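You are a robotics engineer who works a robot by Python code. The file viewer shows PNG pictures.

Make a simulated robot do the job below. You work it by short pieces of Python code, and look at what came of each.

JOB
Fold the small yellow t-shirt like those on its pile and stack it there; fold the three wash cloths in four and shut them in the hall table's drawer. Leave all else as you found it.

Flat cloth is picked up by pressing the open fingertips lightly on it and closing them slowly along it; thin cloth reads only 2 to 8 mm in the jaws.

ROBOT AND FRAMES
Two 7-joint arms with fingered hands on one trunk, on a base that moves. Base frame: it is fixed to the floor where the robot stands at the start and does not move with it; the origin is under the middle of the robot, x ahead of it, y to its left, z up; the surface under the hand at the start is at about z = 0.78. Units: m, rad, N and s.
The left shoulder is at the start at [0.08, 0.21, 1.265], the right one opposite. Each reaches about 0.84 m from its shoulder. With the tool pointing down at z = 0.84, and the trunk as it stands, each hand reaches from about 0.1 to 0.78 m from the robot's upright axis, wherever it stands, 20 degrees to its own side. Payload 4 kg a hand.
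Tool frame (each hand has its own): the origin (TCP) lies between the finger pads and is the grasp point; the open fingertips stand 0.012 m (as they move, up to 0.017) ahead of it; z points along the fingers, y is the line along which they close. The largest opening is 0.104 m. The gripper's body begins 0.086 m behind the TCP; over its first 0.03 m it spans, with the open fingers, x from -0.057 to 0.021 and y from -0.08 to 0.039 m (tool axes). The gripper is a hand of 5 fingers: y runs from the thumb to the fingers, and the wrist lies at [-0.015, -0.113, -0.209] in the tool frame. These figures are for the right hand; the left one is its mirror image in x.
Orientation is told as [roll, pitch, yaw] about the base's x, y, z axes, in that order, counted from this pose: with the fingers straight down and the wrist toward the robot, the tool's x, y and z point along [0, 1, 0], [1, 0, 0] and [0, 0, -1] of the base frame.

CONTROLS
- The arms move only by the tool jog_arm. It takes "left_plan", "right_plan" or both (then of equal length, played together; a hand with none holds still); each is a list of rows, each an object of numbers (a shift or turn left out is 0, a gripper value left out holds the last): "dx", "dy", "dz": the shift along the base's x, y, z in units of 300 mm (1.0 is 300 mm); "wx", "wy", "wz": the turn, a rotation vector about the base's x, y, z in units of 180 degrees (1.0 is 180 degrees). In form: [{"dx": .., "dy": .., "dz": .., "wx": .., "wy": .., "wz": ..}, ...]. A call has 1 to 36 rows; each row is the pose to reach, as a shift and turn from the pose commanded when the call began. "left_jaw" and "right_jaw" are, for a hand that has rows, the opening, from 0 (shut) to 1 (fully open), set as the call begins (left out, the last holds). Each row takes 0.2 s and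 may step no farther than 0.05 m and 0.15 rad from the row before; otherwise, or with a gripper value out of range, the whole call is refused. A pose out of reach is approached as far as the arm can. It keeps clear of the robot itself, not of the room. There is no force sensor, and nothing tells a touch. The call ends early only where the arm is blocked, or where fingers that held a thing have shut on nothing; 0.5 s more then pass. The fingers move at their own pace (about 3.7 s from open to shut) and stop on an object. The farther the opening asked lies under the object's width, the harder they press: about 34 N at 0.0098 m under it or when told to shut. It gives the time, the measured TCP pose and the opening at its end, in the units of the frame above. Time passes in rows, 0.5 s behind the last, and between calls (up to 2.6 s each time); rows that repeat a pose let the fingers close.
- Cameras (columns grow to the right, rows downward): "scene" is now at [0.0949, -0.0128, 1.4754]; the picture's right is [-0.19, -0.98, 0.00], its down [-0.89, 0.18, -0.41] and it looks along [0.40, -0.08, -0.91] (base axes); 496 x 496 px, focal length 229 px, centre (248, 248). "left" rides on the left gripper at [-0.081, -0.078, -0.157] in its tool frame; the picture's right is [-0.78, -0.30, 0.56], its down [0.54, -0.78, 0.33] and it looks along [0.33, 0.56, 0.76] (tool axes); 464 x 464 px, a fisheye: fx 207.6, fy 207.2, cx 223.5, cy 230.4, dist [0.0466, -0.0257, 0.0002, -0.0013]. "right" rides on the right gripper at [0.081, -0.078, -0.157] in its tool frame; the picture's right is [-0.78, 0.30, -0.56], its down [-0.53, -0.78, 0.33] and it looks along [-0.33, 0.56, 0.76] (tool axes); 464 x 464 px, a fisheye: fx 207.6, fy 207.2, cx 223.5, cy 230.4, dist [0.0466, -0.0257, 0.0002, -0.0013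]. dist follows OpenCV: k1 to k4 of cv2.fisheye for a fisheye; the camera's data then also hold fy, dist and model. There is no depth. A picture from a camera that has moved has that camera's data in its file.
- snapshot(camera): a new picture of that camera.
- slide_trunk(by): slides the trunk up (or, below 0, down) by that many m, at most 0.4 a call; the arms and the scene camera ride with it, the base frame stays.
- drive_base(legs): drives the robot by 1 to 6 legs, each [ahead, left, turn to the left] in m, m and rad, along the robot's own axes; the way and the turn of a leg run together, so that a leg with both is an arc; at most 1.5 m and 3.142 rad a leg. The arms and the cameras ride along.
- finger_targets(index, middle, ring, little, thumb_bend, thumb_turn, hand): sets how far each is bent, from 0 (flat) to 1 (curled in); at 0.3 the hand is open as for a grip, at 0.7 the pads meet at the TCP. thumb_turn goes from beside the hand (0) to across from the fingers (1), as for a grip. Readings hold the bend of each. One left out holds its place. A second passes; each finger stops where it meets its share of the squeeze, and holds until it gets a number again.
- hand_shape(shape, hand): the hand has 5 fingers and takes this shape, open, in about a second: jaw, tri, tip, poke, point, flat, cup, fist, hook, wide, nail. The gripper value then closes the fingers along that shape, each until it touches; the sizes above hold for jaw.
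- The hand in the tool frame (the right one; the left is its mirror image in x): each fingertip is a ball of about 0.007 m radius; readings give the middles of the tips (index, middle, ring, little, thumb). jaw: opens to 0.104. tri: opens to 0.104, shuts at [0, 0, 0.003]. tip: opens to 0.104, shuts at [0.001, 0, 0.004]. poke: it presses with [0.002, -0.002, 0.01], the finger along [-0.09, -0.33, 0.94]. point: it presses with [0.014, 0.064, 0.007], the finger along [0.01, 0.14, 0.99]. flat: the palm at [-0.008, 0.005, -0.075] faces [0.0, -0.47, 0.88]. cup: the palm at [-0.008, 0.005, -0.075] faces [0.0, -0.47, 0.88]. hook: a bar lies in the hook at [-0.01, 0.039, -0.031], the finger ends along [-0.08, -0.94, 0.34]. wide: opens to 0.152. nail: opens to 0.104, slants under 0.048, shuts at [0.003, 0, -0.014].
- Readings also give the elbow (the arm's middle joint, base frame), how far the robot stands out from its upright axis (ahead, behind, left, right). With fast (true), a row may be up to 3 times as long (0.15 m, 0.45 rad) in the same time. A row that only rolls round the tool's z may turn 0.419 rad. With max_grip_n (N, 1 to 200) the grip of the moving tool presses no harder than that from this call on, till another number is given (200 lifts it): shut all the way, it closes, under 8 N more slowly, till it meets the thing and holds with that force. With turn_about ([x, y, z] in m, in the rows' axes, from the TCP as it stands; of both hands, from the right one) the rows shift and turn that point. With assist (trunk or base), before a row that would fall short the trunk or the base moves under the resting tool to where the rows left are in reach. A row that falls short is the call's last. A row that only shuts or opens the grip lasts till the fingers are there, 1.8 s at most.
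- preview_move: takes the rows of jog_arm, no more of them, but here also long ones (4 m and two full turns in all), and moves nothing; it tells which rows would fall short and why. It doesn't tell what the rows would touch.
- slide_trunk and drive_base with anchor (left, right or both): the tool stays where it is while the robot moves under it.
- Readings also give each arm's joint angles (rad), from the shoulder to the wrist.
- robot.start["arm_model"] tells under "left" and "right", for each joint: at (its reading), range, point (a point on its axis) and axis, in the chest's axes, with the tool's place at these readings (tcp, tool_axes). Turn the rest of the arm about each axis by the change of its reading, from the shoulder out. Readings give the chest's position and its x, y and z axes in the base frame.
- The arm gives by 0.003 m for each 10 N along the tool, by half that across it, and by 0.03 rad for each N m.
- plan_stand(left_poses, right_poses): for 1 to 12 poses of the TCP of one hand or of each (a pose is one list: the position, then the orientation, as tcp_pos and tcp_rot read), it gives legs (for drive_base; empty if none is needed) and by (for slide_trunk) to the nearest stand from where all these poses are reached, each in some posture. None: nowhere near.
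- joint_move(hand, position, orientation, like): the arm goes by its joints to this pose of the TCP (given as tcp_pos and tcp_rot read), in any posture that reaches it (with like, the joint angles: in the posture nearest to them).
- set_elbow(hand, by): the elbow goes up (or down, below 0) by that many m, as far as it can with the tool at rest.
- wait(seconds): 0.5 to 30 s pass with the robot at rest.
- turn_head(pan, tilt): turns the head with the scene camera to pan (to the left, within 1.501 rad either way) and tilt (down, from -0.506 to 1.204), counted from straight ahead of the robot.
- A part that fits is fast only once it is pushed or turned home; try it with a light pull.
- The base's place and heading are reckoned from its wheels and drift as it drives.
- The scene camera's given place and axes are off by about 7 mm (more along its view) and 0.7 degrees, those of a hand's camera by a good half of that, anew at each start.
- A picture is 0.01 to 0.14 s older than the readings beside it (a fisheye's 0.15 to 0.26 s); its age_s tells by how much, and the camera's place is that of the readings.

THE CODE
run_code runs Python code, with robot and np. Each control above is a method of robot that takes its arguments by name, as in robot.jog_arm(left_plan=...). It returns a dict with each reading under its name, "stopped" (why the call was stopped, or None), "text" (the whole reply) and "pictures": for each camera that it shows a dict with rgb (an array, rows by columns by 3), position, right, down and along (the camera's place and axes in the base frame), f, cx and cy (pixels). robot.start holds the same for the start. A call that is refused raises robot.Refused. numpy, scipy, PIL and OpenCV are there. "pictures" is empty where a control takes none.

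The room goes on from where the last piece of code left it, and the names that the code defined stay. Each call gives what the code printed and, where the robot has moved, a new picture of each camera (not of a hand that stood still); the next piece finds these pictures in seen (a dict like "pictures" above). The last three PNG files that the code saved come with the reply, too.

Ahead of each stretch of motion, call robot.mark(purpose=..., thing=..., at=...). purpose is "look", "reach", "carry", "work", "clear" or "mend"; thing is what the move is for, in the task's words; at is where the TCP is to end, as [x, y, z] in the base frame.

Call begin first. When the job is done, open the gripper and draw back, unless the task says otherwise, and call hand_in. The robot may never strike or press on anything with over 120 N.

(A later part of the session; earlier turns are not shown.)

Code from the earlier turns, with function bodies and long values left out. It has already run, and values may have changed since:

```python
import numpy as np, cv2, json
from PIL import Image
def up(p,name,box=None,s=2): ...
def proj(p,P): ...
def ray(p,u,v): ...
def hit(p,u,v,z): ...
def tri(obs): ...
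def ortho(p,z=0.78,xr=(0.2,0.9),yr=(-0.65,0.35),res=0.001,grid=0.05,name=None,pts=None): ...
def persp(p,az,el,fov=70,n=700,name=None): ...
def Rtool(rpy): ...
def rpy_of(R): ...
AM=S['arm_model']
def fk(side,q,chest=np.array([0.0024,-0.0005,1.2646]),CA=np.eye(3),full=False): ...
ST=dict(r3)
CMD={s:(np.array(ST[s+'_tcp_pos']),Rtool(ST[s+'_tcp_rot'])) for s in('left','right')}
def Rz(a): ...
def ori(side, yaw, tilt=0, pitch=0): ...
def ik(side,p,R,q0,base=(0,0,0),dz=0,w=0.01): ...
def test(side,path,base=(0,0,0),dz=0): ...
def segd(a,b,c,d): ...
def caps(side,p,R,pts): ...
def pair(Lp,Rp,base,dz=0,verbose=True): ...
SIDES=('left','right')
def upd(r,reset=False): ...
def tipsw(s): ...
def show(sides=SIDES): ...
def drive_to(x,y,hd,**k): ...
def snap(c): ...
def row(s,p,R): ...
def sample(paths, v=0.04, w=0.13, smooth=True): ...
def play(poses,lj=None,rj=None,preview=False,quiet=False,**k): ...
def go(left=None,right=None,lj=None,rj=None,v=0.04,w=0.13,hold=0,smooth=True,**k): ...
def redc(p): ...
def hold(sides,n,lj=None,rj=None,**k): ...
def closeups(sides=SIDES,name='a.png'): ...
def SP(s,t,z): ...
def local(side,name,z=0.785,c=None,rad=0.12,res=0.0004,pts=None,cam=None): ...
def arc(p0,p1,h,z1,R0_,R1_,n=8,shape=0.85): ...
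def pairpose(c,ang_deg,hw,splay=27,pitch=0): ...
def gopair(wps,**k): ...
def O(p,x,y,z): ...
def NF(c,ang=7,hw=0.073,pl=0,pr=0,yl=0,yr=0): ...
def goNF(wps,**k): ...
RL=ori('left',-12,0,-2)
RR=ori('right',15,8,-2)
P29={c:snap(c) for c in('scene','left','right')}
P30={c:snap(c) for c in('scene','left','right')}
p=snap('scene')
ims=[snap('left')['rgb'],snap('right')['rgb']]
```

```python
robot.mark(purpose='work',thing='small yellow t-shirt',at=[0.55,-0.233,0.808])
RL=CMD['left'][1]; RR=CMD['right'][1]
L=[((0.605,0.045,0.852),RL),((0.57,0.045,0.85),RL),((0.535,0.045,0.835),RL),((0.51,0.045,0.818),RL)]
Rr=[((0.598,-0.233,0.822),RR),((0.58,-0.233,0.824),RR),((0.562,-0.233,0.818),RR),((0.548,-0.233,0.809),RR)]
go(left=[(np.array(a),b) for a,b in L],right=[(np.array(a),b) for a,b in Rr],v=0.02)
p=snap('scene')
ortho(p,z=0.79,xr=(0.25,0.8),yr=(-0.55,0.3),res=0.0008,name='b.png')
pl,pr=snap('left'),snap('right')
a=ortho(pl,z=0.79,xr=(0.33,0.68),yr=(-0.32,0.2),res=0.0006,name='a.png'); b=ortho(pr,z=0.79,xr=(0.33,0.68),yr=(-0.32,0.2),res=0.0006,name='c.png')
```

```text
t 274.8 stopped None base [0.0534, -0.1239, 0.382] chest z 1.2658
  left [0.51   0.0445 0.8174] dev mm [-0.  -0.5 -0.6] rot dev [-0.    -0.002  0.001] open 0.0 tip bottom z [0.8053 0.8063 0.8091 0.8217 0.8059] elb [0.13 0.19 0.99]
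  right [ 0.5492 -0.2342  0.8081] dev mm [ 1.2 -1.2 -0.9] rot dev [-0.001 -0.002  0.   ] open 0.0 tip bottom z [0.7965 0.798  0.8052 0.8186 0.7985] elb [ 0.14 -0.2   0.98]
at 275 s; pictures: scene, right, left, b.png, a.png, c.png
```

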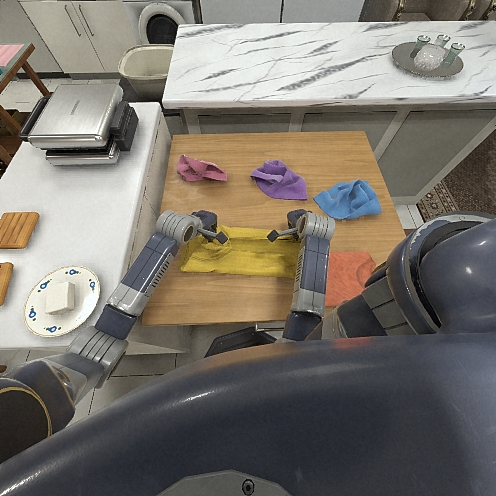

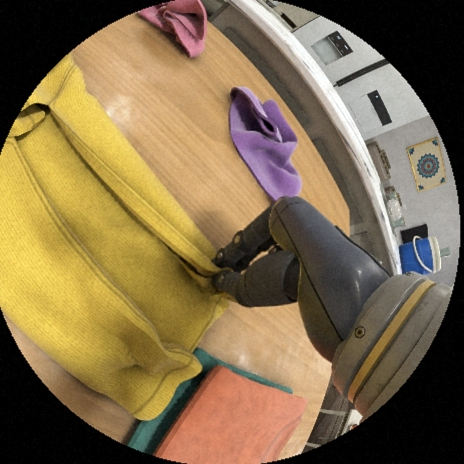

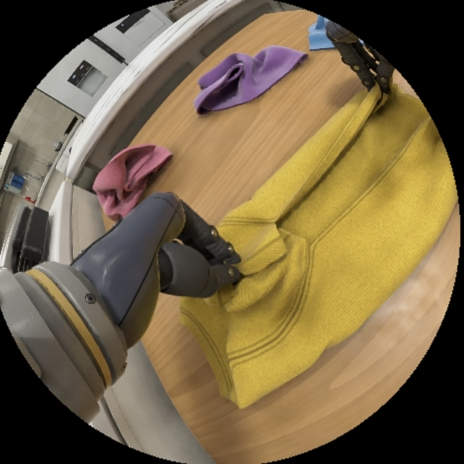

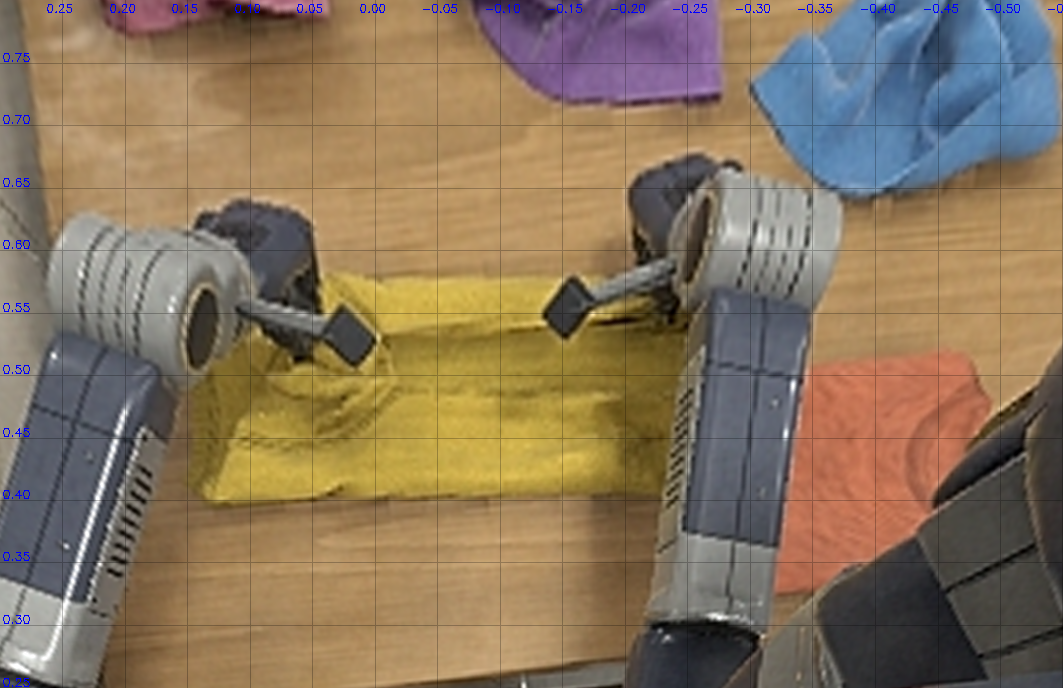

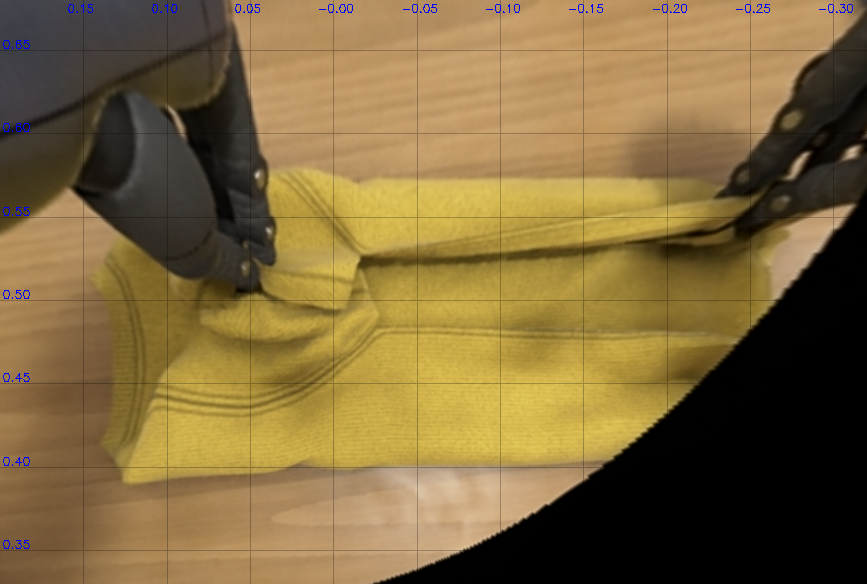

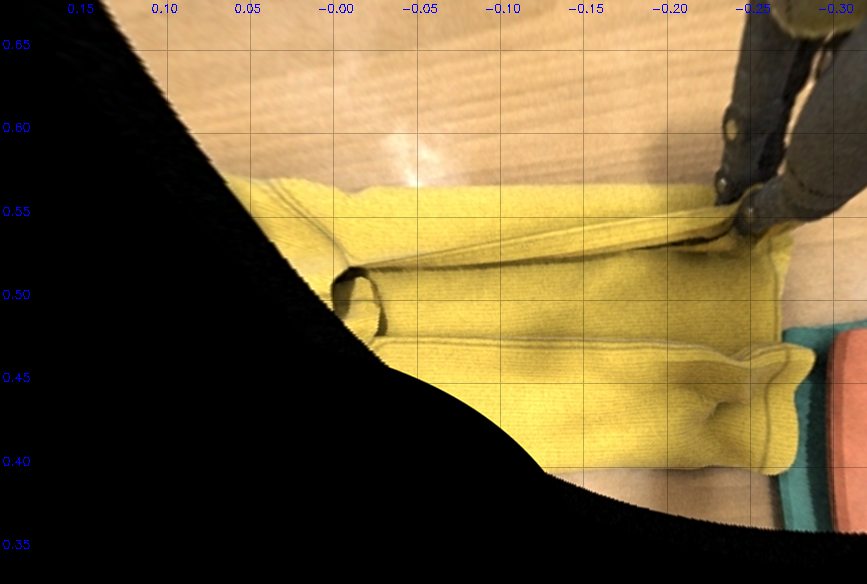

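```python
base=ST['robot x, y, heading']
for y,z in((-0.24,0.79),(-0.06,0.97),(0.11,0.81)):
    l,r=NF(c=(0.485,y,z),ang=0,hw=0.072)
    print(l[0],r[0]); pair([l],[r],base)
```

```text
[ 0.413 -0.24   0.79 ] [ 0.557 -0.24   0.79 ]
  gap 0.054 | l e0.000 a0.00 ext0.45 q6 -1.02 elb[0.26 0.12 0.99] | r e0.000 a0.00 ext0.51 q6 -1.36 elb[ 0.27 -0.41  1.01]
[ 0.413 -0.06   0.97 ] [ 0.557 -0.06   0.97 ]
  gap 0.054 | l e0.000 a0.00 ext0.31 q6 -1.75 elb[0.23 0.19 1.  ] | r e0.000 a0.00 ext0.47 q6 -1.46 elb[ 0.36 -0.36  1.07]
[0.413 0.11  0.81 ] [0.557 0.11  0.81 ]
  gap 0.054 | l e0.000 a0.00 ext0.41 q6 -1.83 elb[0.14 0.14 0.97] | r e0.052 a0.26 ext0.51 q6 -0.88 elb[ 0.17 -0.08  1.11]
at 275 s; pictures: none, as the robot has not moved
```

```python
print(AM['right']['range'])
q0=np.array(ST['right_joint angles'])
rng=np.random.default_rng(0)
for yaw in (88,75,65,55):
  for pt in (-20,0,15):
    best=None
    for k in range(4):
        qq=q0+ (rng.normal(0,0.6,7) if k else 0)
        q,e,a,pts=ik('right',np.array([0.55,0.11,0.80]),ori('right',yaw,0,pt),qq,base)
        if best is None or e+a/5<best[0]: best=(e+a/5,q,pts[3])
    print(yaw,pt,round(best[0],3),best[1].round(2),best[2].round(2))
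```

```text
[[-1.8675, 1.8675], [-1.15192, 2.16421], [-2.56563, 2.56563], [0.03491, 2.56563], [-2.86234, 2.86234], [-2.00713, 2.00713], [-3.00197, 3.00197]]
88 -20 0.117 [ 1.82 -1.09 -1.57  0.84 -0.91 -0.85 -1.25] [ 0.18 -0.07  1.13]
88 0 0.101 [ 1.82 -1.   -1.57  0.95 -0.38 -0.87 -1.55] [ 0.17 -0.08  1.1 ]
88 15 0.001 [-0.48  0.92 -0.59  0.3   1.51 -0.79 -1.48] [ 0.34 -0.24  1.07]
75 -20 0.109 [ 1.82 -1.09 -1.57  0.84 -0.94 -0.81 -1.  ] [ 0.18 -0.07  1.13]
75 0 0.0 [-0.64  0.91 -0.18  0.41  0.62 -0.81 -0.83] [ 0.31 -0.2   1.07]
75 15 0.0 [-0.57  0.73 -0.14  0.59  0.93 -0.71 -1.13] [ 0.29 -0.23  1.03]
65 -20 0.026 [-0.75  1.14 -0.3   0.08  0.41 -0.88 -0.41] [ 0.33 -0.15  1.12]
65 0 0.064 [ 1.82 -0.99 -1.57  0.91 -0.47 -0.7  -1.15] [ 0.17 -0.08  1.1 ]
65 15 0.047 [ 1.82 -0.89 -1.57  0.95  0.03 -0.69 -1.48] [ 0.17 -0.1   1.08]
55 -20 0.099 [ 1.82 -1.09 -1.57  0.82 -1.04 -0.76 -0.59] [ 0.18 -0.07  1.13]
55 0 0.0 [-0.65  0.8  -0.28  0.6   0.33 -0.75 -0.2 ] [ 0.3  -0.21  1.04]
55 15 0.0 [-0.72  0.59 -0.01  0.8   0.37 -0.53 -0.46] [ 0.25 -0.23  1.01]
at 275 s; pictures: none, as the robot has not moved
```

```python
robot.mark(purpose='clear',thing='small yellow t-shirt',at=[0.53,-0.233,0.86])
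RL=CMD['left'][1]; RR=CMD['right'][1]
go(left=[((0.503,0.045,0.817),RL),((0.497,0.045,0.819),RL)],right=[((0.541,-0.233,0.809),RR),((0.532,-0.233,0.811),RR)],lj=0.3,rj=0.3,v=0.004,quiet=True)
robot.mark(purpose='reach',thing='small yellow t-shirt',at=[0.413,-0.23,0.87])
l,r=NF(c=(0.485,-0.23,0.875),ang=0,hw=0.072)
Lp=[((0.495,0.045,0.865),RL),((0.44,-0.05,0.89),ori('left',-60)),l]
Rp=[((0.532,-0.233,0.86),RR),((0.555,-0.233,0.885),ori('right',70)),r]
pair(Lp,Rp,base)
go(left=Lp,right=Rp,lj=0.38,rj=0.38,v=[0.025,0.04,0.04])
pl,pr=snap('left'),snap('right')
ortho(snap('scene'),z=0.79,xr=(0.25,0.8),yr=(-0.55,0.3),res=0.0008,name='b.png')
a=ortho(pl,z=0.79,xr=(0.33,0.63),yr=(-0.35,0.0),res=0.0005,name='a.png',grid=0.02); b=ortho(pr,z=0.79,xr=(0.33,0.63),yr=(-0.35,0.2),res=0.0005,name='c.png',grid=0.02)
```

```text
gap 0.088 | l e0.000 a0.00 ext0.32 q6 -1.29 elb[0.12 0.09 0.96] | r e0.000 a0.00 ext0.36 q6 -1.08 elb[ 0.15 -0.15  1.03]
  gap 0.117 | l e0.000 a0.00 ext0.32 q6 -1.52 elb[0.13 0.11 0.96] | r e0.051 a0.30 ext0.34 q6 -1.42 elb[ 0.14 -0.2   0.99]
  gap 0.027 | l e0.000 a0.00 ext0.40 q6 -1.33 elb[0.25 0.11 0.99] | r e0.065 a0.39 ext0.35 q6 -1.50 elb[ 0.15 -0.2   1.  ]
t 280.4 stopped None base [0.0534, -0.1239, 0.382] chest z 1.2651
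  left [ 0.4129 -0.2312  0.8748] dev mm [-0.1 -1.2 -0.2] rot dev [ 0.002  0.003 -0.003] open 0.0384 tip bottom z [0.8645 0.8638 0.8678 0.879  0.8641] elb [0.26 0.13 1.05]
  right [ 0.5575 -0.2318  0.8745] dev mm [ 0.5 -1.8 -0.5] rot dev [ 0.002  0.003 -0.004] open 0.0389 tip bottom z [0.8632 0.8636 0.8671 0.8799 0.8651] elb [ 0.28 -0.41  1.  ]
at 280 s; pictures: scene, right, left, b.png, a.png, c.png
```

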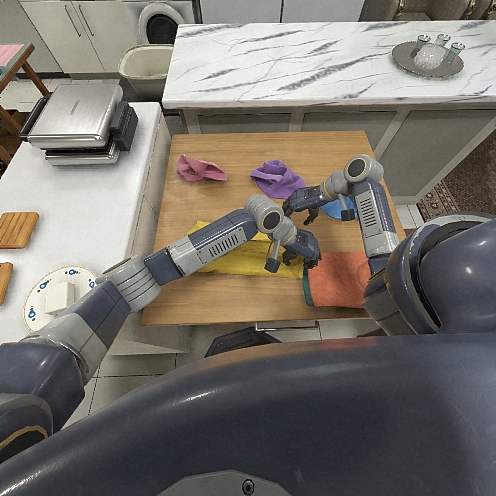

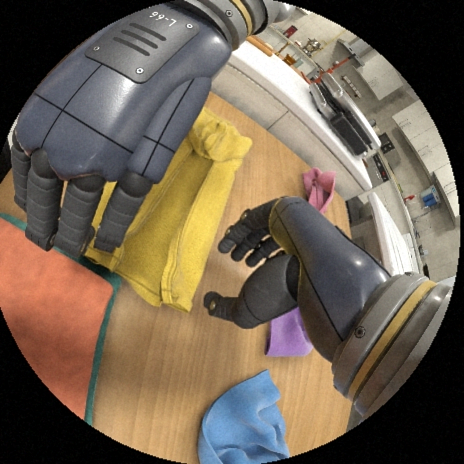

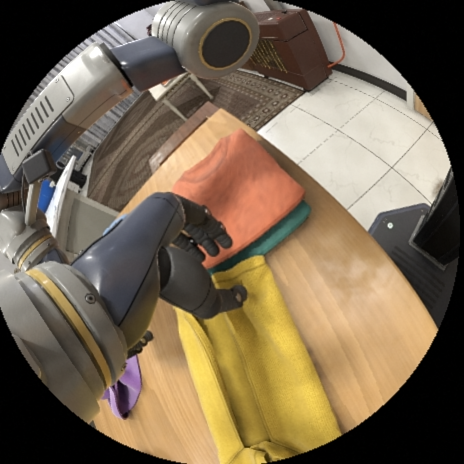

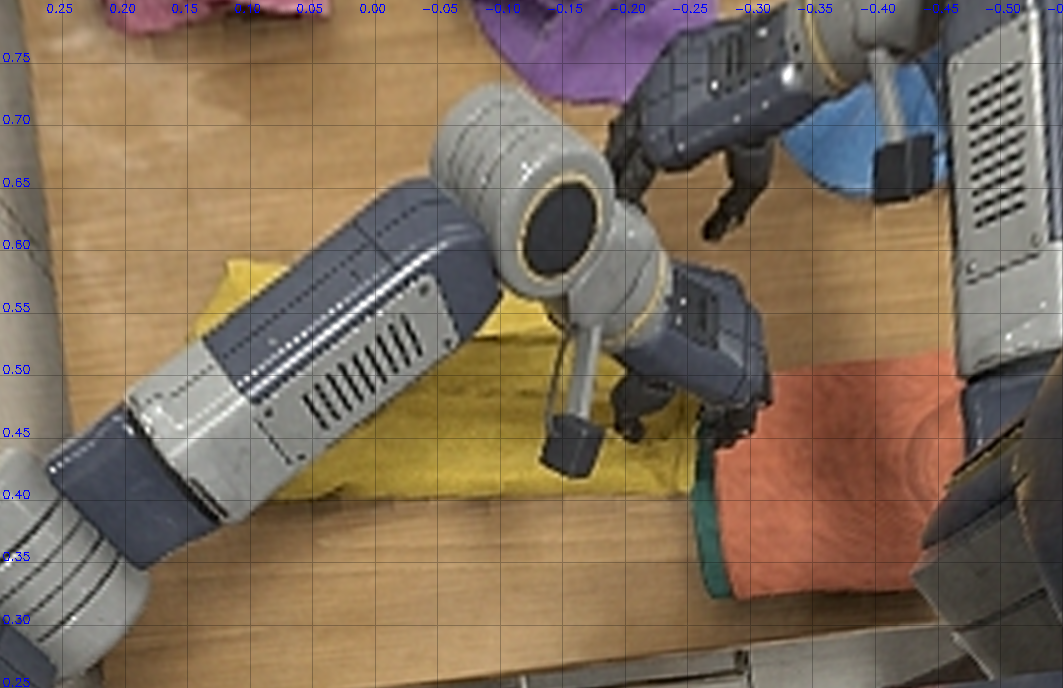

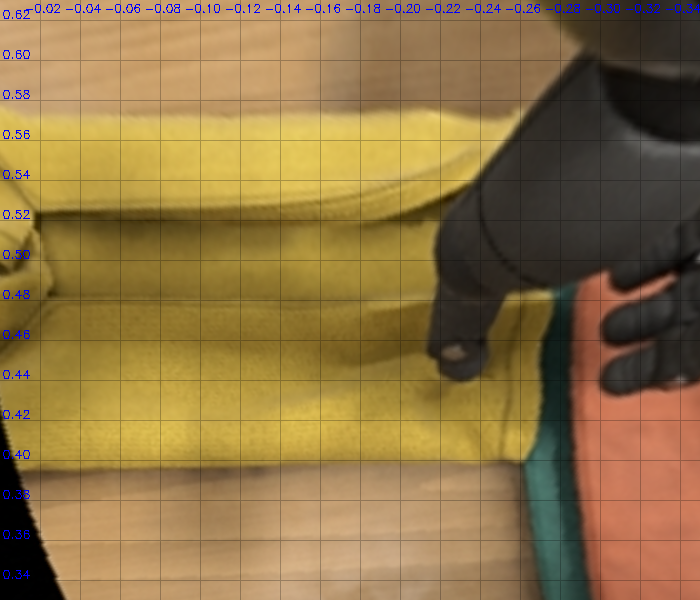

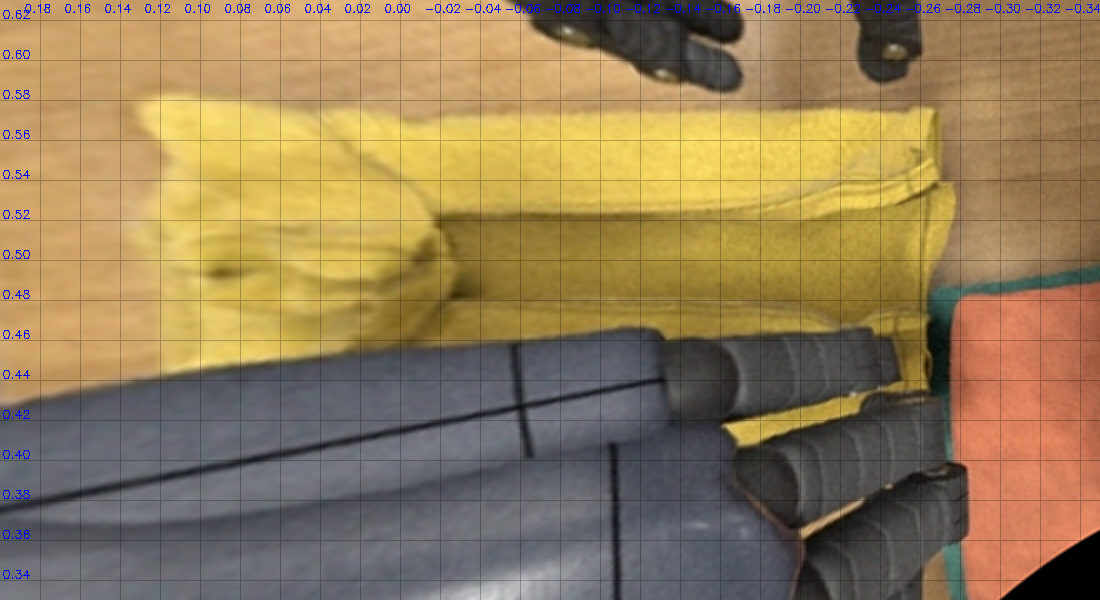

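```python
robot.mark(purpose='reach',thing='small yellow t-shirt',at=[0.412,-0.221,0.7915])
RL=ori('left',-90,6,0); RR=ori('right',88,6,0)
go(left=[((0.412,-0.221,0.82),RL),((0.412,-0.221,0.7915),RL)],right=[((0.556,-0.224,0.82),RR),((0.556,-0.224,0.7915),RR)],lj=0.34,rj=0.36,v=[0.035,0.015])
closeups(name='a.png')
Lp=[((0.412,-0.17,0.835),RL),((0.412,-0.08,0.87),ori('left',-90,6,8)),((0.412,0.0,0.852),ori('left',-90,6,16)),((0.412,0.04,0.825),ori('left',-90,6,20))]
Rp=[((0.556,-0.17,0.835),RR),((0.556,-0.08,0.87),ori('right',85,6,-6)),((0.556,0.0,0.852),ori('right',80,6,-12)),((0.556,0.04,0.825),ori('right',78,6,-15))]
go(left=Lp,right=Rp,v=0.03,preview=True)
```

```text
t 281.7 stopped None base [0.0533, -0.1238, 0.382] chest z 1.2657
  left [ 0.4128 -0.2225  0.7954] dev mm [ 0.8 -1.5  3.9] rot dev [-0.01  -0.007 -0.   ] open 0.0358 tip bottom z [0.7843 0.7859 0.7924 0.8051 0.7856] elb [0.23 0.14 1.03]
  right [ 0.5566 -0.226   0.7947] dev mm [ 0.6 -2.   3.2] rot dev [-0.005 -0.005  0.   ] open 0.0389 tip bottom z [0.7834 0.7847 0.7892 0.8046 0.7852] elb [ 0.25 -0.38  0.98]
10 rows: every row is in reach
left fingertips at the last pose, as now bent (base frame): [[0.406, 0.015, 0.829], [0.422, 0.017, 0.831], [0.439, 0.016, 0.836], [0.452, 0.018, 0.85], [0.413, 0.063, 0.813]]
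right fingertips at the last pose, as now bent (base frame): [[0.557, 0.062, 0.814], [0.573, 0.06, 0.815], [0.59, 0.058, 0.82], [0.603, 0.06, 0.833], [0.551, 0.012, 0.829]]
at 282 s; pictures: scene, right, left, a.png
```

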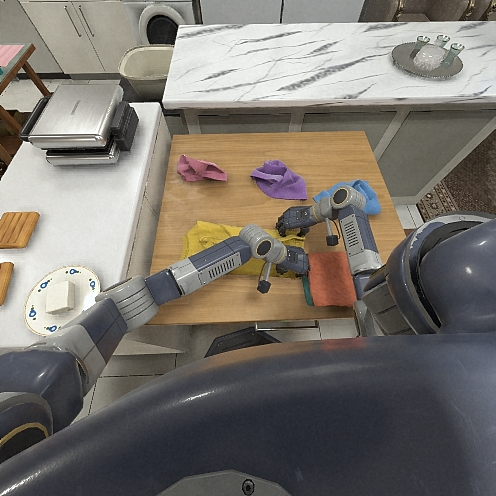

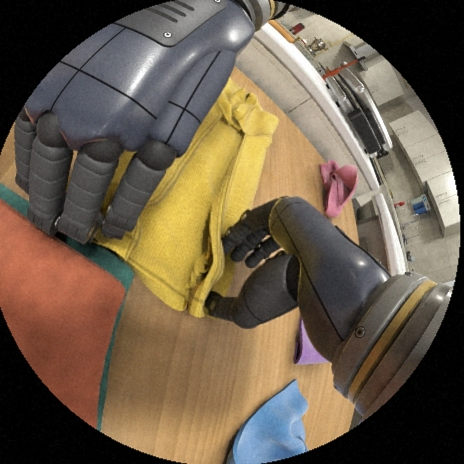

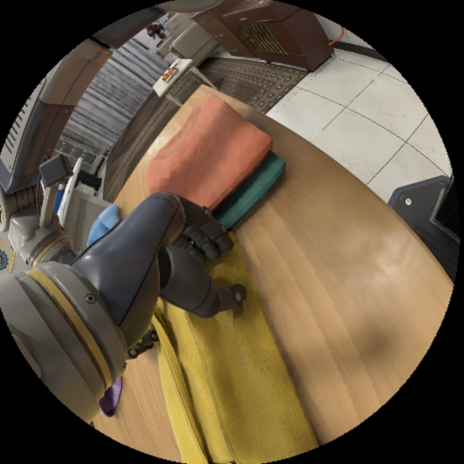

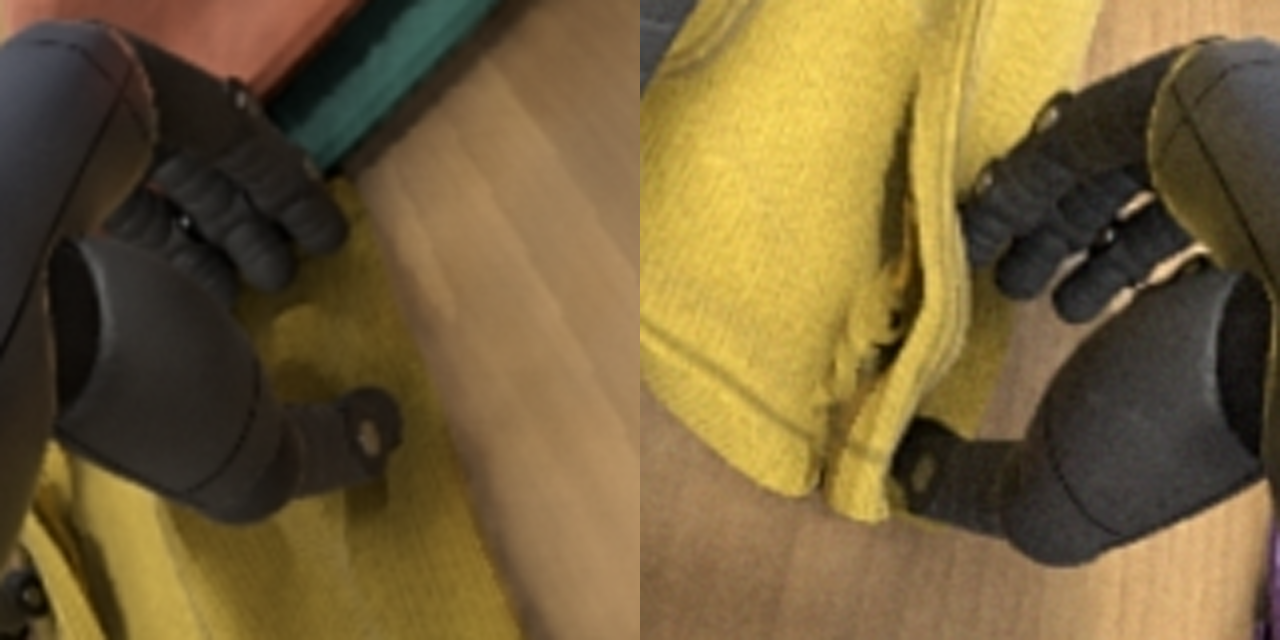

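```python
robot.mark(purpose='work',thing='small yellow t-shirt',at=[0.412,0.04,0.825])
hold(SIDES,2,0,0)
print(ST['left_fingertips'],ST['right_fingertips'])
go(left=[((0.412,-0.205,0.812),RL),Lp[0]],right=[((0.556,-0.207,0.812),RR),Rp[0]],v=0.02)
closeups(name='a.png')
```

```text
t 284.7 stopped None base [0.0534, -0.1238, 0.382] chest z 1.2654
  left [ 0.413  -0.223   0.7947] dev mm [ 1.  -2.   3.2] rot dev [-0.004 -0.003 -0.   ] open 0.0 tip bottom z [0.7835 0.7854 0.7898 0.8043 0.7849] elb [0.23 0.13 1.03]
  right [ 0.5567 -0.2264  0.7941] dev mm [ 0.7 -2.4  2.6] rot dev [-0.003 -0.005  0.   ] open 0.0 tip bottom z [0.7835 0.7841 0.7894 0.8048 0.7856] elb [ 0.25 -0.38  0.98]
[[-0.0063, 0.0045, 0.0036], [0.0144, 0.0034, 0.0039], [0.0284, -0.0001, 0.001], [0.0425, 0.0027, -0.0121], [0.0018, -0.0086, 0.003]] [[0.0051, 0.0, 0.0031], [-0.012, 0.0001, 0.0043], [-0.0276, 0.0001, 0.0007], [-0.0437, 0.002, -0.013], [-0.001, -0.0141, 0.0017]]
t 286.8 stopped None base [0.0534, -0.1238, 0.382] chest z 1.2654
  left [ 0.4126 -0.1708  0.8344] dev mm [ 0.6 -0.8 -0.6] rot dev [-0.    -0.    -0.001] open 0.0 tip bottom z [0.8212 0.8242 0.8294 0.8439 0.8246] elb [0.21 0.17 1.02]
  right [ 0.5565 -0.1716  0.8346] dev mm [ 0.5 -1.6 -0.4] rot dev [0.005 0.002 0.   ] open 0.0 tip bottom z [0.8236 0.8244 0.8297 0.845  0.8263] elb [ 0.26 -0.38  0.98]
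at 287 s; pictures: scene, right, left, a.png
```

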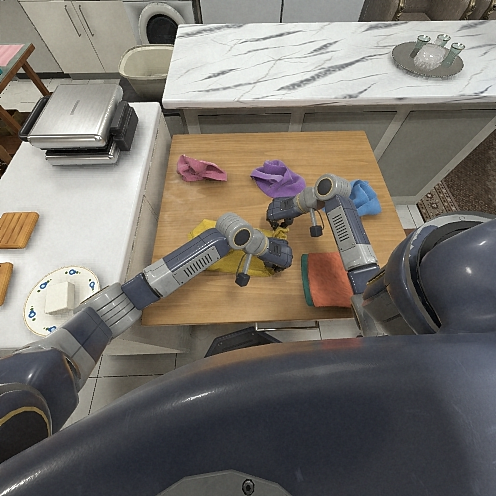

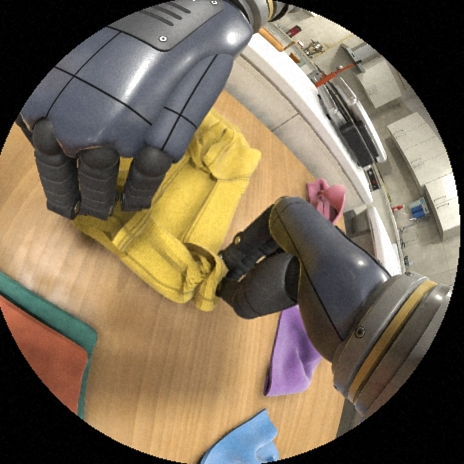

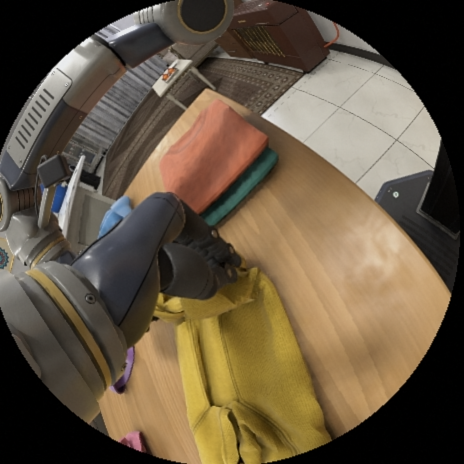

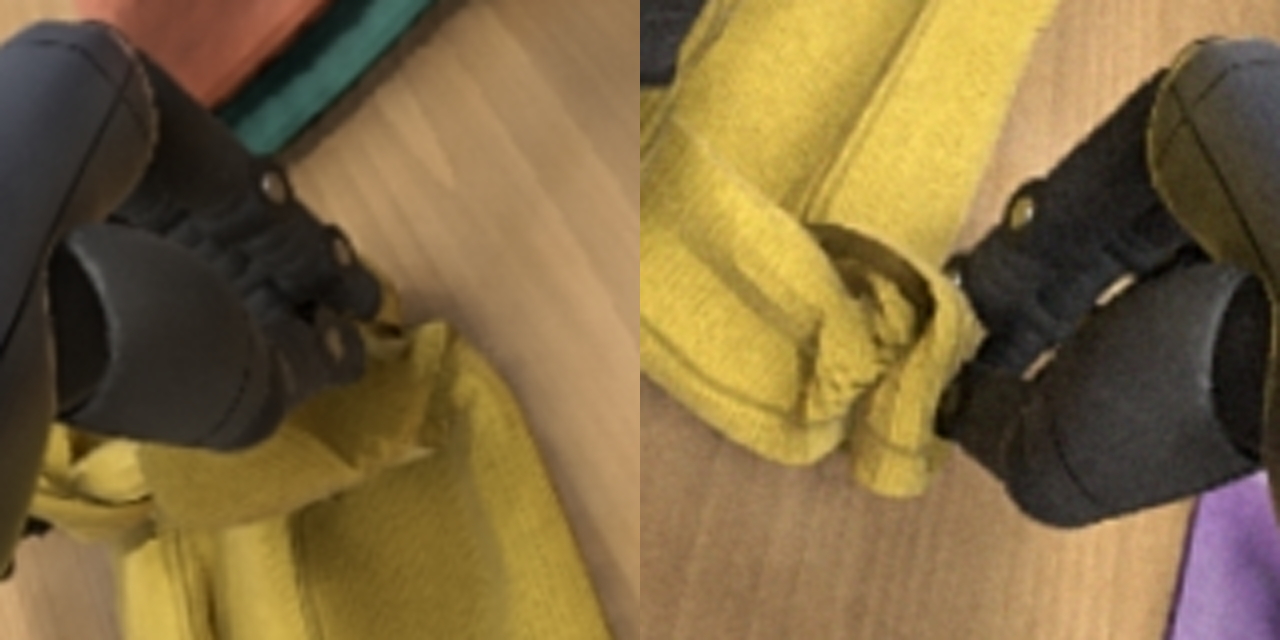

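```python
Lp=[((0.412,-0.125,0.882),RL),((0.411,-0.06,0.898),ori('left',-90,6,8)),((0.411,0.0,0.87),ori('left',-90,6,16)),((0.411,0.035,0.83),ori('left',-90,6,22))]
Rp=[((0.557,-0.127,0.882),RR),((0.558,-0.062,0.898),ori('right',85,6,-6)),((0.558,-0.002,0.87),ori('right',82,6,-13)),((0.558,0.033,0.83),ori('right',80,6,-18))]
go(left=Lp,right=Rp,v=0.025)
pl,pr=snap('left'),snap('right')
ortho(snap('scene'),z=0.79,xr=(0.25,0.8),yr=(-0.55,0.3),res=0.0008,name='b.png')
a=ortho(pl,z=0.79,xr=(0.33,0.63),yr=(-0.2,0.2),res=0.0005,name='a.png',grid=0.02); b=ortho(pr,z=0.79,xr=(0.33,0.63),yr=(-0.2,0.2),res=0.0005,name='c.png',grid=0.02)
```

```text
t 290.1 stopped None base [0.0534, -0.1238, 0.382] chest z 1.2652
  left [0.4112 0.0347 0.8291] dev mm [ 0.2 -0.3 -0.9] rot dev [ 0.003  0.001 -0.   ] open 0.0 tip bottom z [0.8176 0.8208 0.8241 0.8387 0.8173] elb [0.11 0.22 1.  ]
  right [0.5591 0.0321 0.8295] dev mm [ 1.1 -0.9 -0.5] rot dev [0.002 0.002 0.   ] open 0.0 tip bottom z [0.8182 0.8198 0.8246 0.8387 0.8243] elb [ 0.41 -0.28  1.04]
at 291 s; pictures: scene, right, left, b.png, a.png, c.png
```

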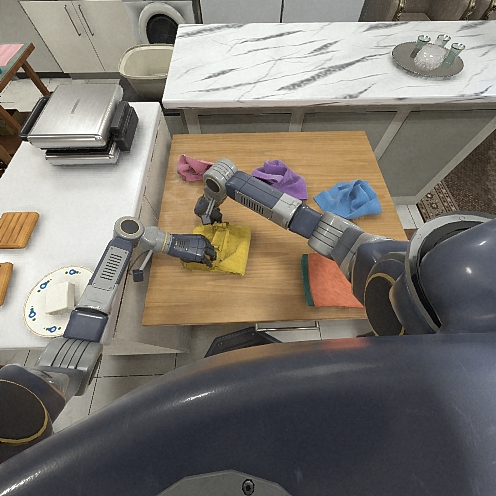

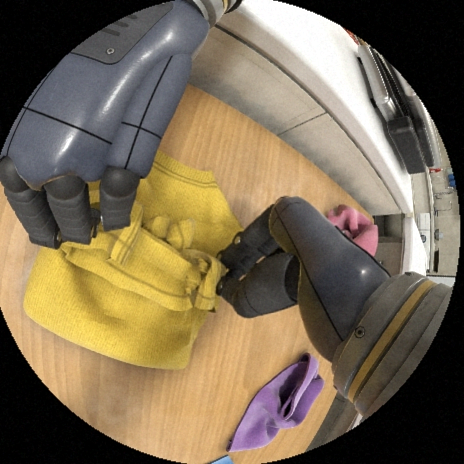

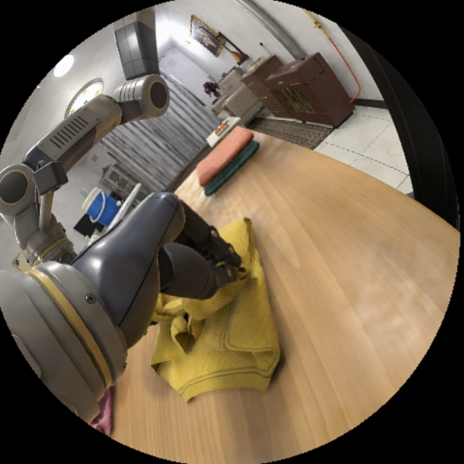

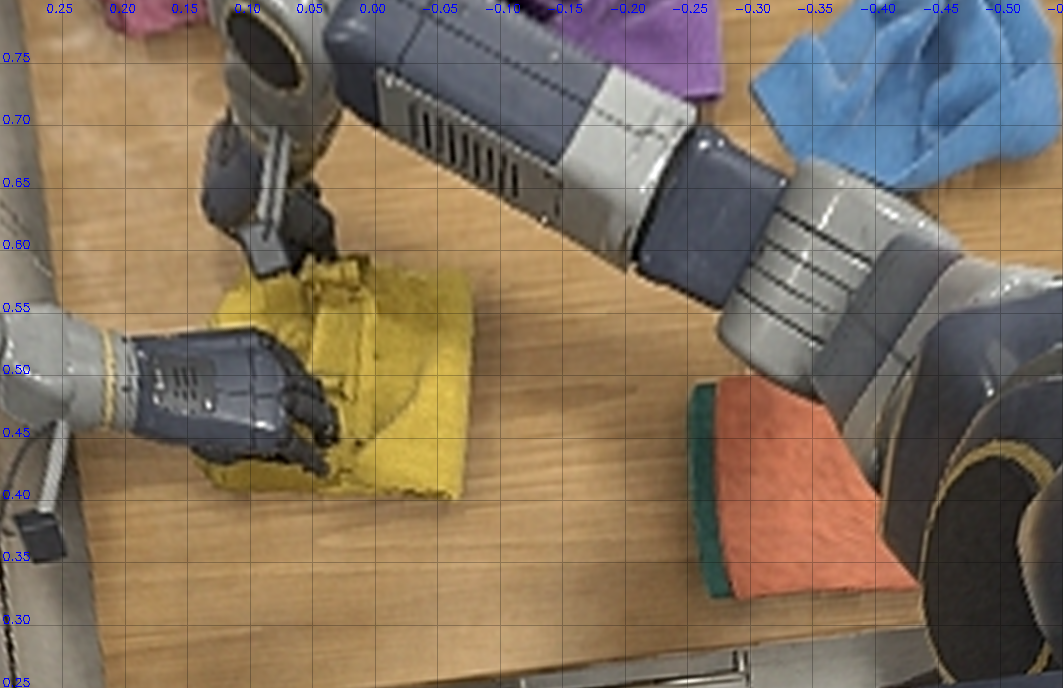

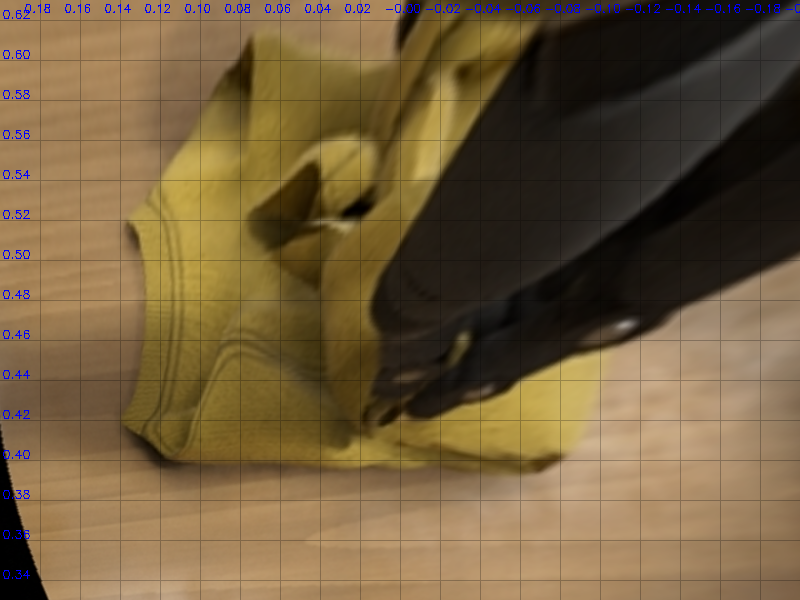

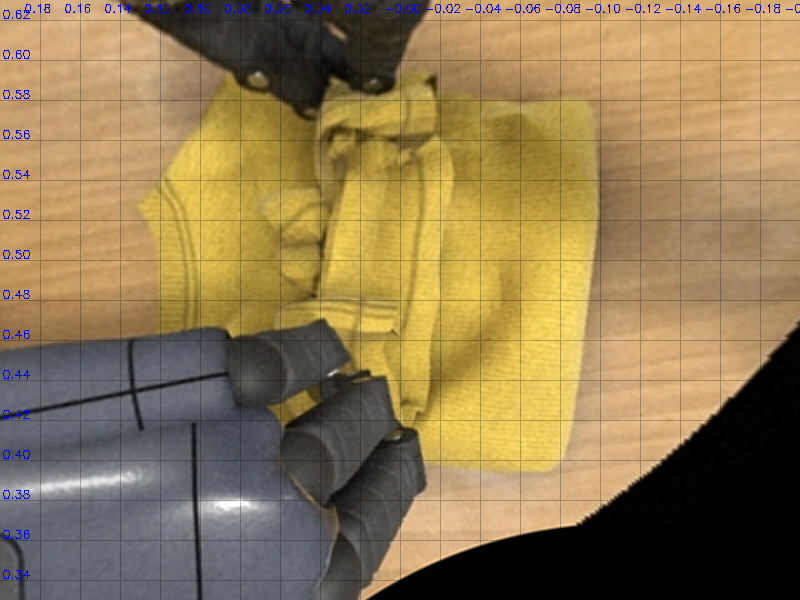

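```python
robot.mark(purpose='clear',thing='small yellow t-shirt',at=[0.411,0.0,0.865])
RLc,RRc=CMD['left'][1],CMD['right'][1]
go(left=[((0.411,0.040,0.824),RLc),((0.411,0.046,0.824),RLc)],right=[((0.558,0.040,0.824),RRc),((0.558,0.048,0.824),RRc)],lj=0.28,rj=0.28,v=0.004,quiet=True)
robot.mark(purpose='reach',thing='small yellow t-shirt',at=[0.411,0.0,0.865])
go(left=[((0.411,0.046,0.855),ori('left',-90,6,14)),((0.411,0.01,0.868),RL)],right=[((0.558,0.048,0.855),ori('right',82,6,-10)),((0.558,0.01,0.868),ori('right',85,6,0))],v=0.025)
pl,pr=snap('left'),snap('right')
ortho(snap('scene'),z=0.805,xr=(0.33,0.63),yr=(-0.2,0.2),res=0.0005,name='b.png',grid=0.02)
a=ortho(pl,z=0.805,xr=(0.33,0.63),yr=(-0.2,0.2),res=0.0005,name='a.png',grid=0.02); b=ortho(pr,z=0.805,xr=(0.33,0.63),yr=(-0.2,0.2),res=0.0005,name='c.png',grid=0.02)
```

```text
t 295.1 stopped None base [0.0534, -0.1239, 0.382] chest z 1.2647
  left [0.4114 0.0087 0.8677] dev mm [ 0.4 -1.3 -0.3] rot dev [-0.002  0.002 -0.005] open 0.0293 tip bottom z [0.8556 0.8574 0.8636 0.8762 0.8575] elb [0.13 0.24 1.01]
  right [0.5584 0.0077 0.8678] dev mm [ 0.4 -2.3 -0.2] rot dev [-0.004 -0.005 -0.001] open 0.0312 tip bottom z [0.8557 0.8575 0.8636 0.8789 0.8584] elb [ 0.36 -0.34  1.01]
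at 295 s; pictures: scene, right, left, b.png, a.png, c.png
```

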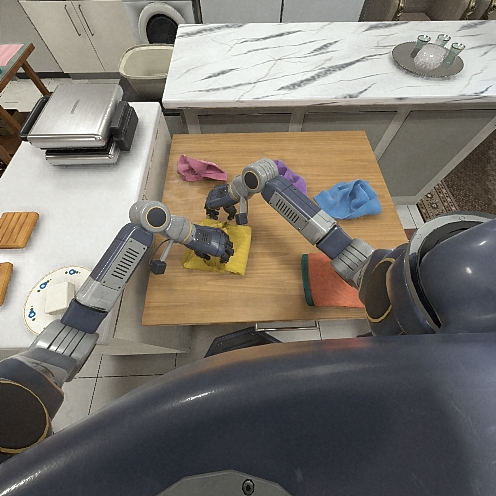

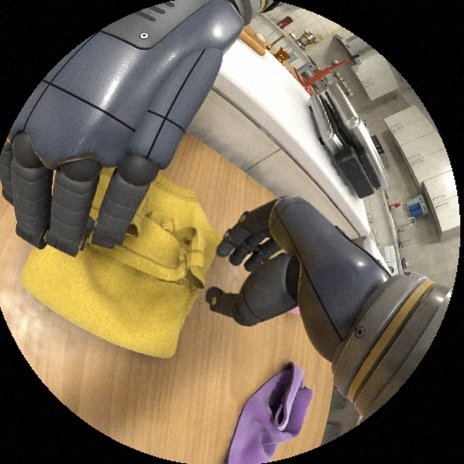

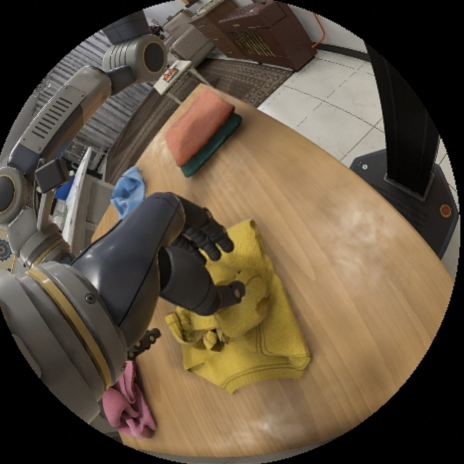

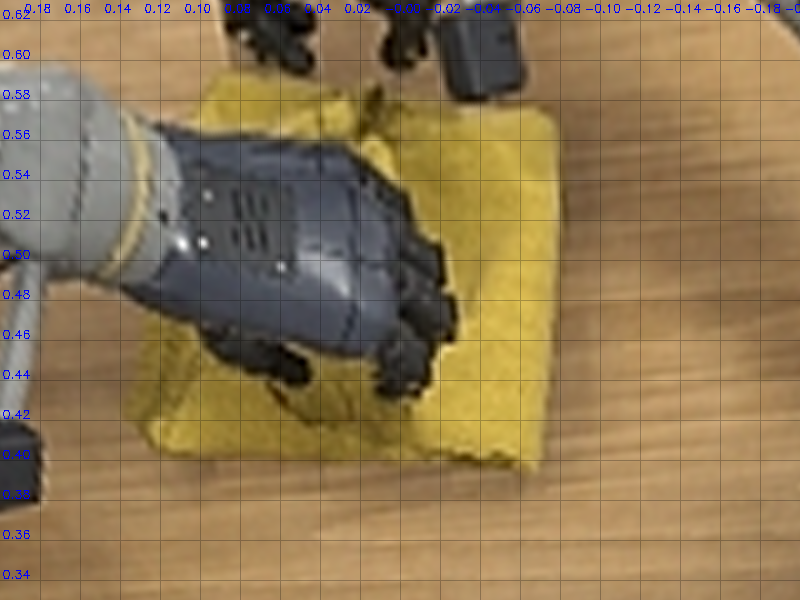

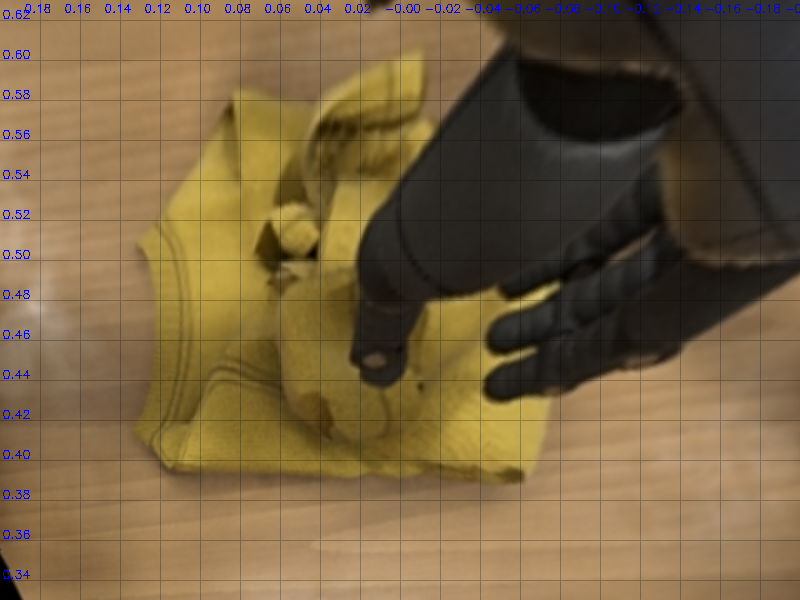

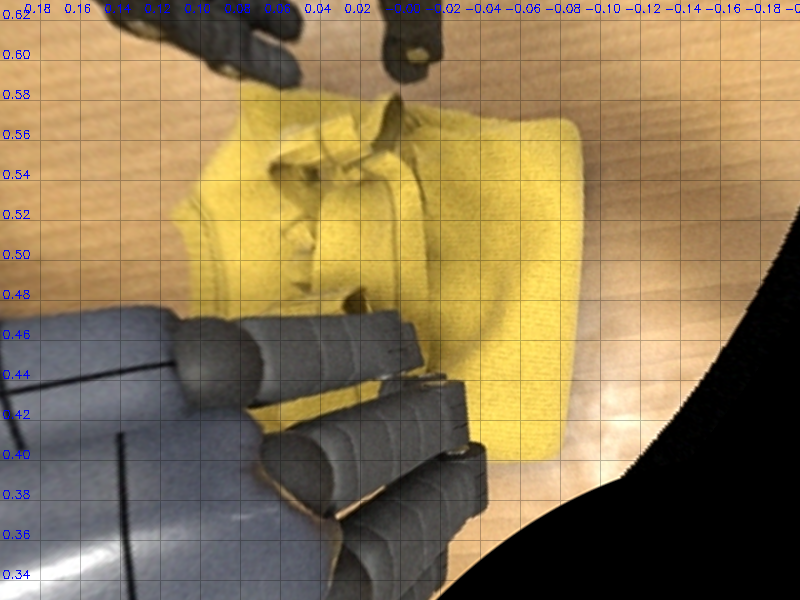

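```python
def gridup(p,name,box,s):
    im=cv2.resize(np.ascontiguousarray(p['rgb'][box[1]:box[3],box[0]:box[2]]),None,fx=s,fy=s,interpolation=cv2.INTER_CUBIC)
    im=np.clip((im/255.)**0.8*255,0,255).astype(np.uint8)
    for u in range(int(np.ceil(box[0]/10)*10),box[2],10):
        c=int((u-box[0]+0.5)*s); cv2.line(im,(c,0),(c,8),(0,0,255),1); cv2.putText(im,str(u),(c-12,20),0,0.4,(0,0,255),1)
    for v in range(int(np.ceil(box[1]/10)*10),box[3],10):
        c=int((v-box[1]+0.5)*s); cv2.line(im,(0,c),(8,c),(0,0,255),1); cv2.putText(im,str(v),(10,c+4),0,0.4,(0,0,255),1)
    Image.fromarray(im).save(name)
gridup(pl,'a.png',(155,215,320,400),5)
gridup(pr,'b.png',(60,180,240,365),5)
```

```text
at 295 s; pictures: a.png, b.png
```

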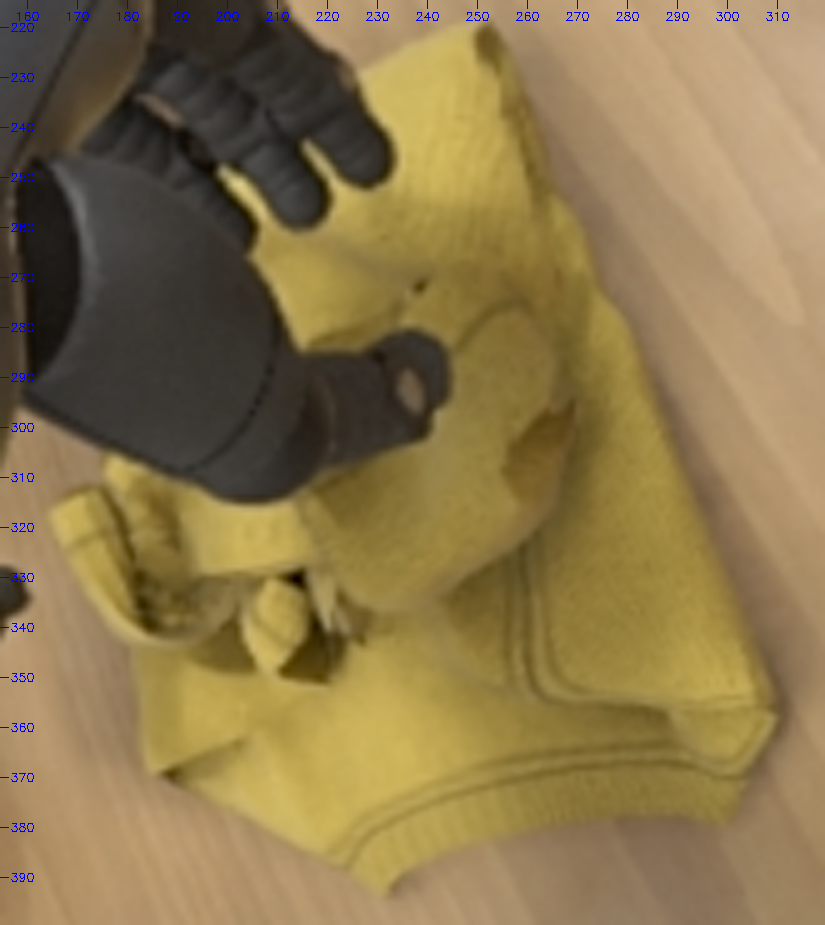

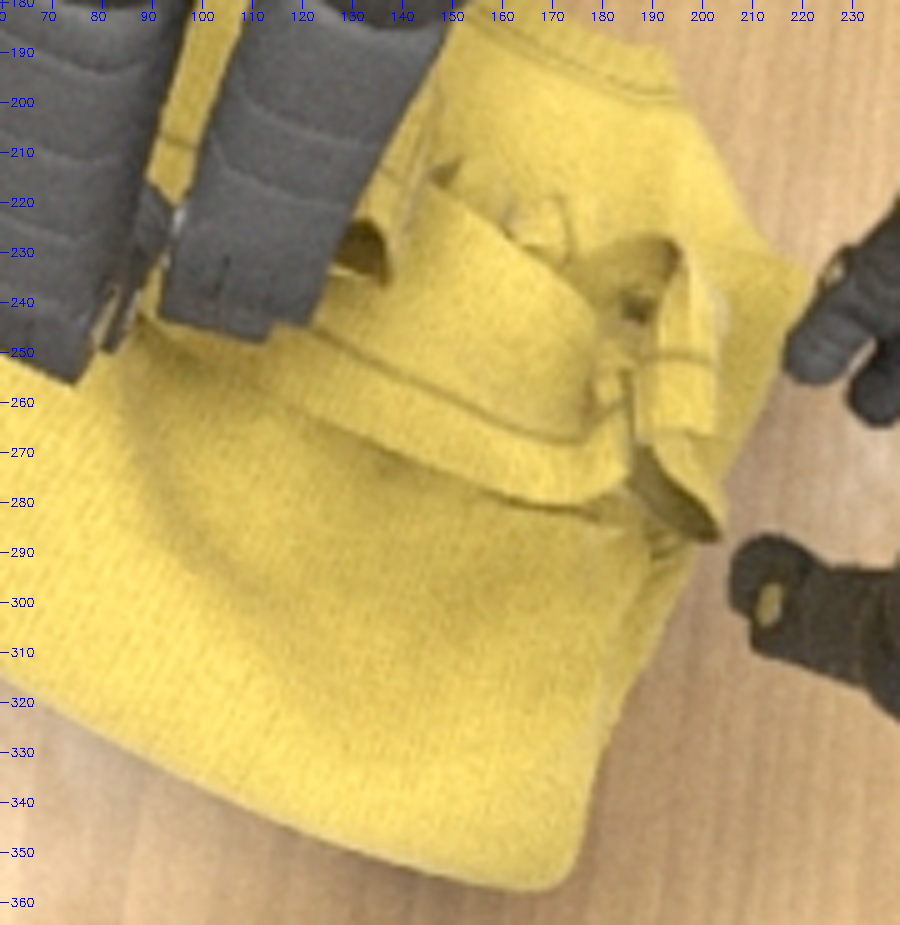

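```python
for a,b in (((165,317),(203,287)),((174,312),(187,266)),((186,341),(196,229)),((252,219),(50,312)),((231,393),(191,188)),((186,368),(222,235)),((176,307),(180,278)),((213,329),(160,226))):
    print(a,b,tri([(pl,*a),(pr,*b)]))
for uv in((250,268),(258,275),(268,295),(238,272),(232,336)):
    print(uv,[hit(pl,*uv,z).round(3) for z in(0.805,0.815,0.825)])
```

```text
(165, 317) (203, 287) (array([ 0.57363031, -0.00200716,  0.82336743]), [0.0026, 0.0026])
(174, 312) (187, 266) (array([0.53867966, 0.00472665, 0.83522374]), [0.0005, 0.0005])
(186, 341) (196, 229) (array([0.53525593, 0.04857809, 0.83071314]), [0.0016, 0.0016])
(252, 219) (50, 312) (array([ 0.42449303, -0.1047945 ,  0.73282862]), [0.0122, 0.0122])
(231, 393) (191, 188) (array([0.5273516 , 0.13425405, 0.78373166]), [0.0007, 0.0007])
(186, 368) (222, 235) (array([0.59064712, 0.08271591, 0.79827451]), [0.0018, 0.0018])
(176, 307) (180, 278) (array([ 0.5416036 , -0.00561669,  0.82553214]), [0.0012, 0.0012])
(213, 329) (160, 226) (array([0.50391163, 0.04216658, 0.80607655]), [0.0006, 0.0006])
(250, 268) [array([ 0.42 , -0.006,  0.805]), array([ 0.415, -0.002,  0.815]), array([0.41 , 0.003, 0.825])]
(258, 275) [array([0.414, 0.007, 0.805]), array([0.409, 0.011, 0.815]), array([0.405, 0.015, 0.825])]
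(268, 295) [array([0.412, 0.034, 0.805]), array([0.408, 0.037, 0.815]), array([0.403, 0.039, 0.825])]
(238, 272) [array([ 0.438, -0.01 ,  0.805]), array([ 0.432, -0.006,  0.815]), array([ 0.426, -0.001,  0.825])]
(232, 336) [array([0.478, 0.06 , 0.805]), array([0.47 , 0.061, 0.815]), array([0.462, 0.063, 0.825])]
at 295 s; pictures: none, as the robot has not moved
```

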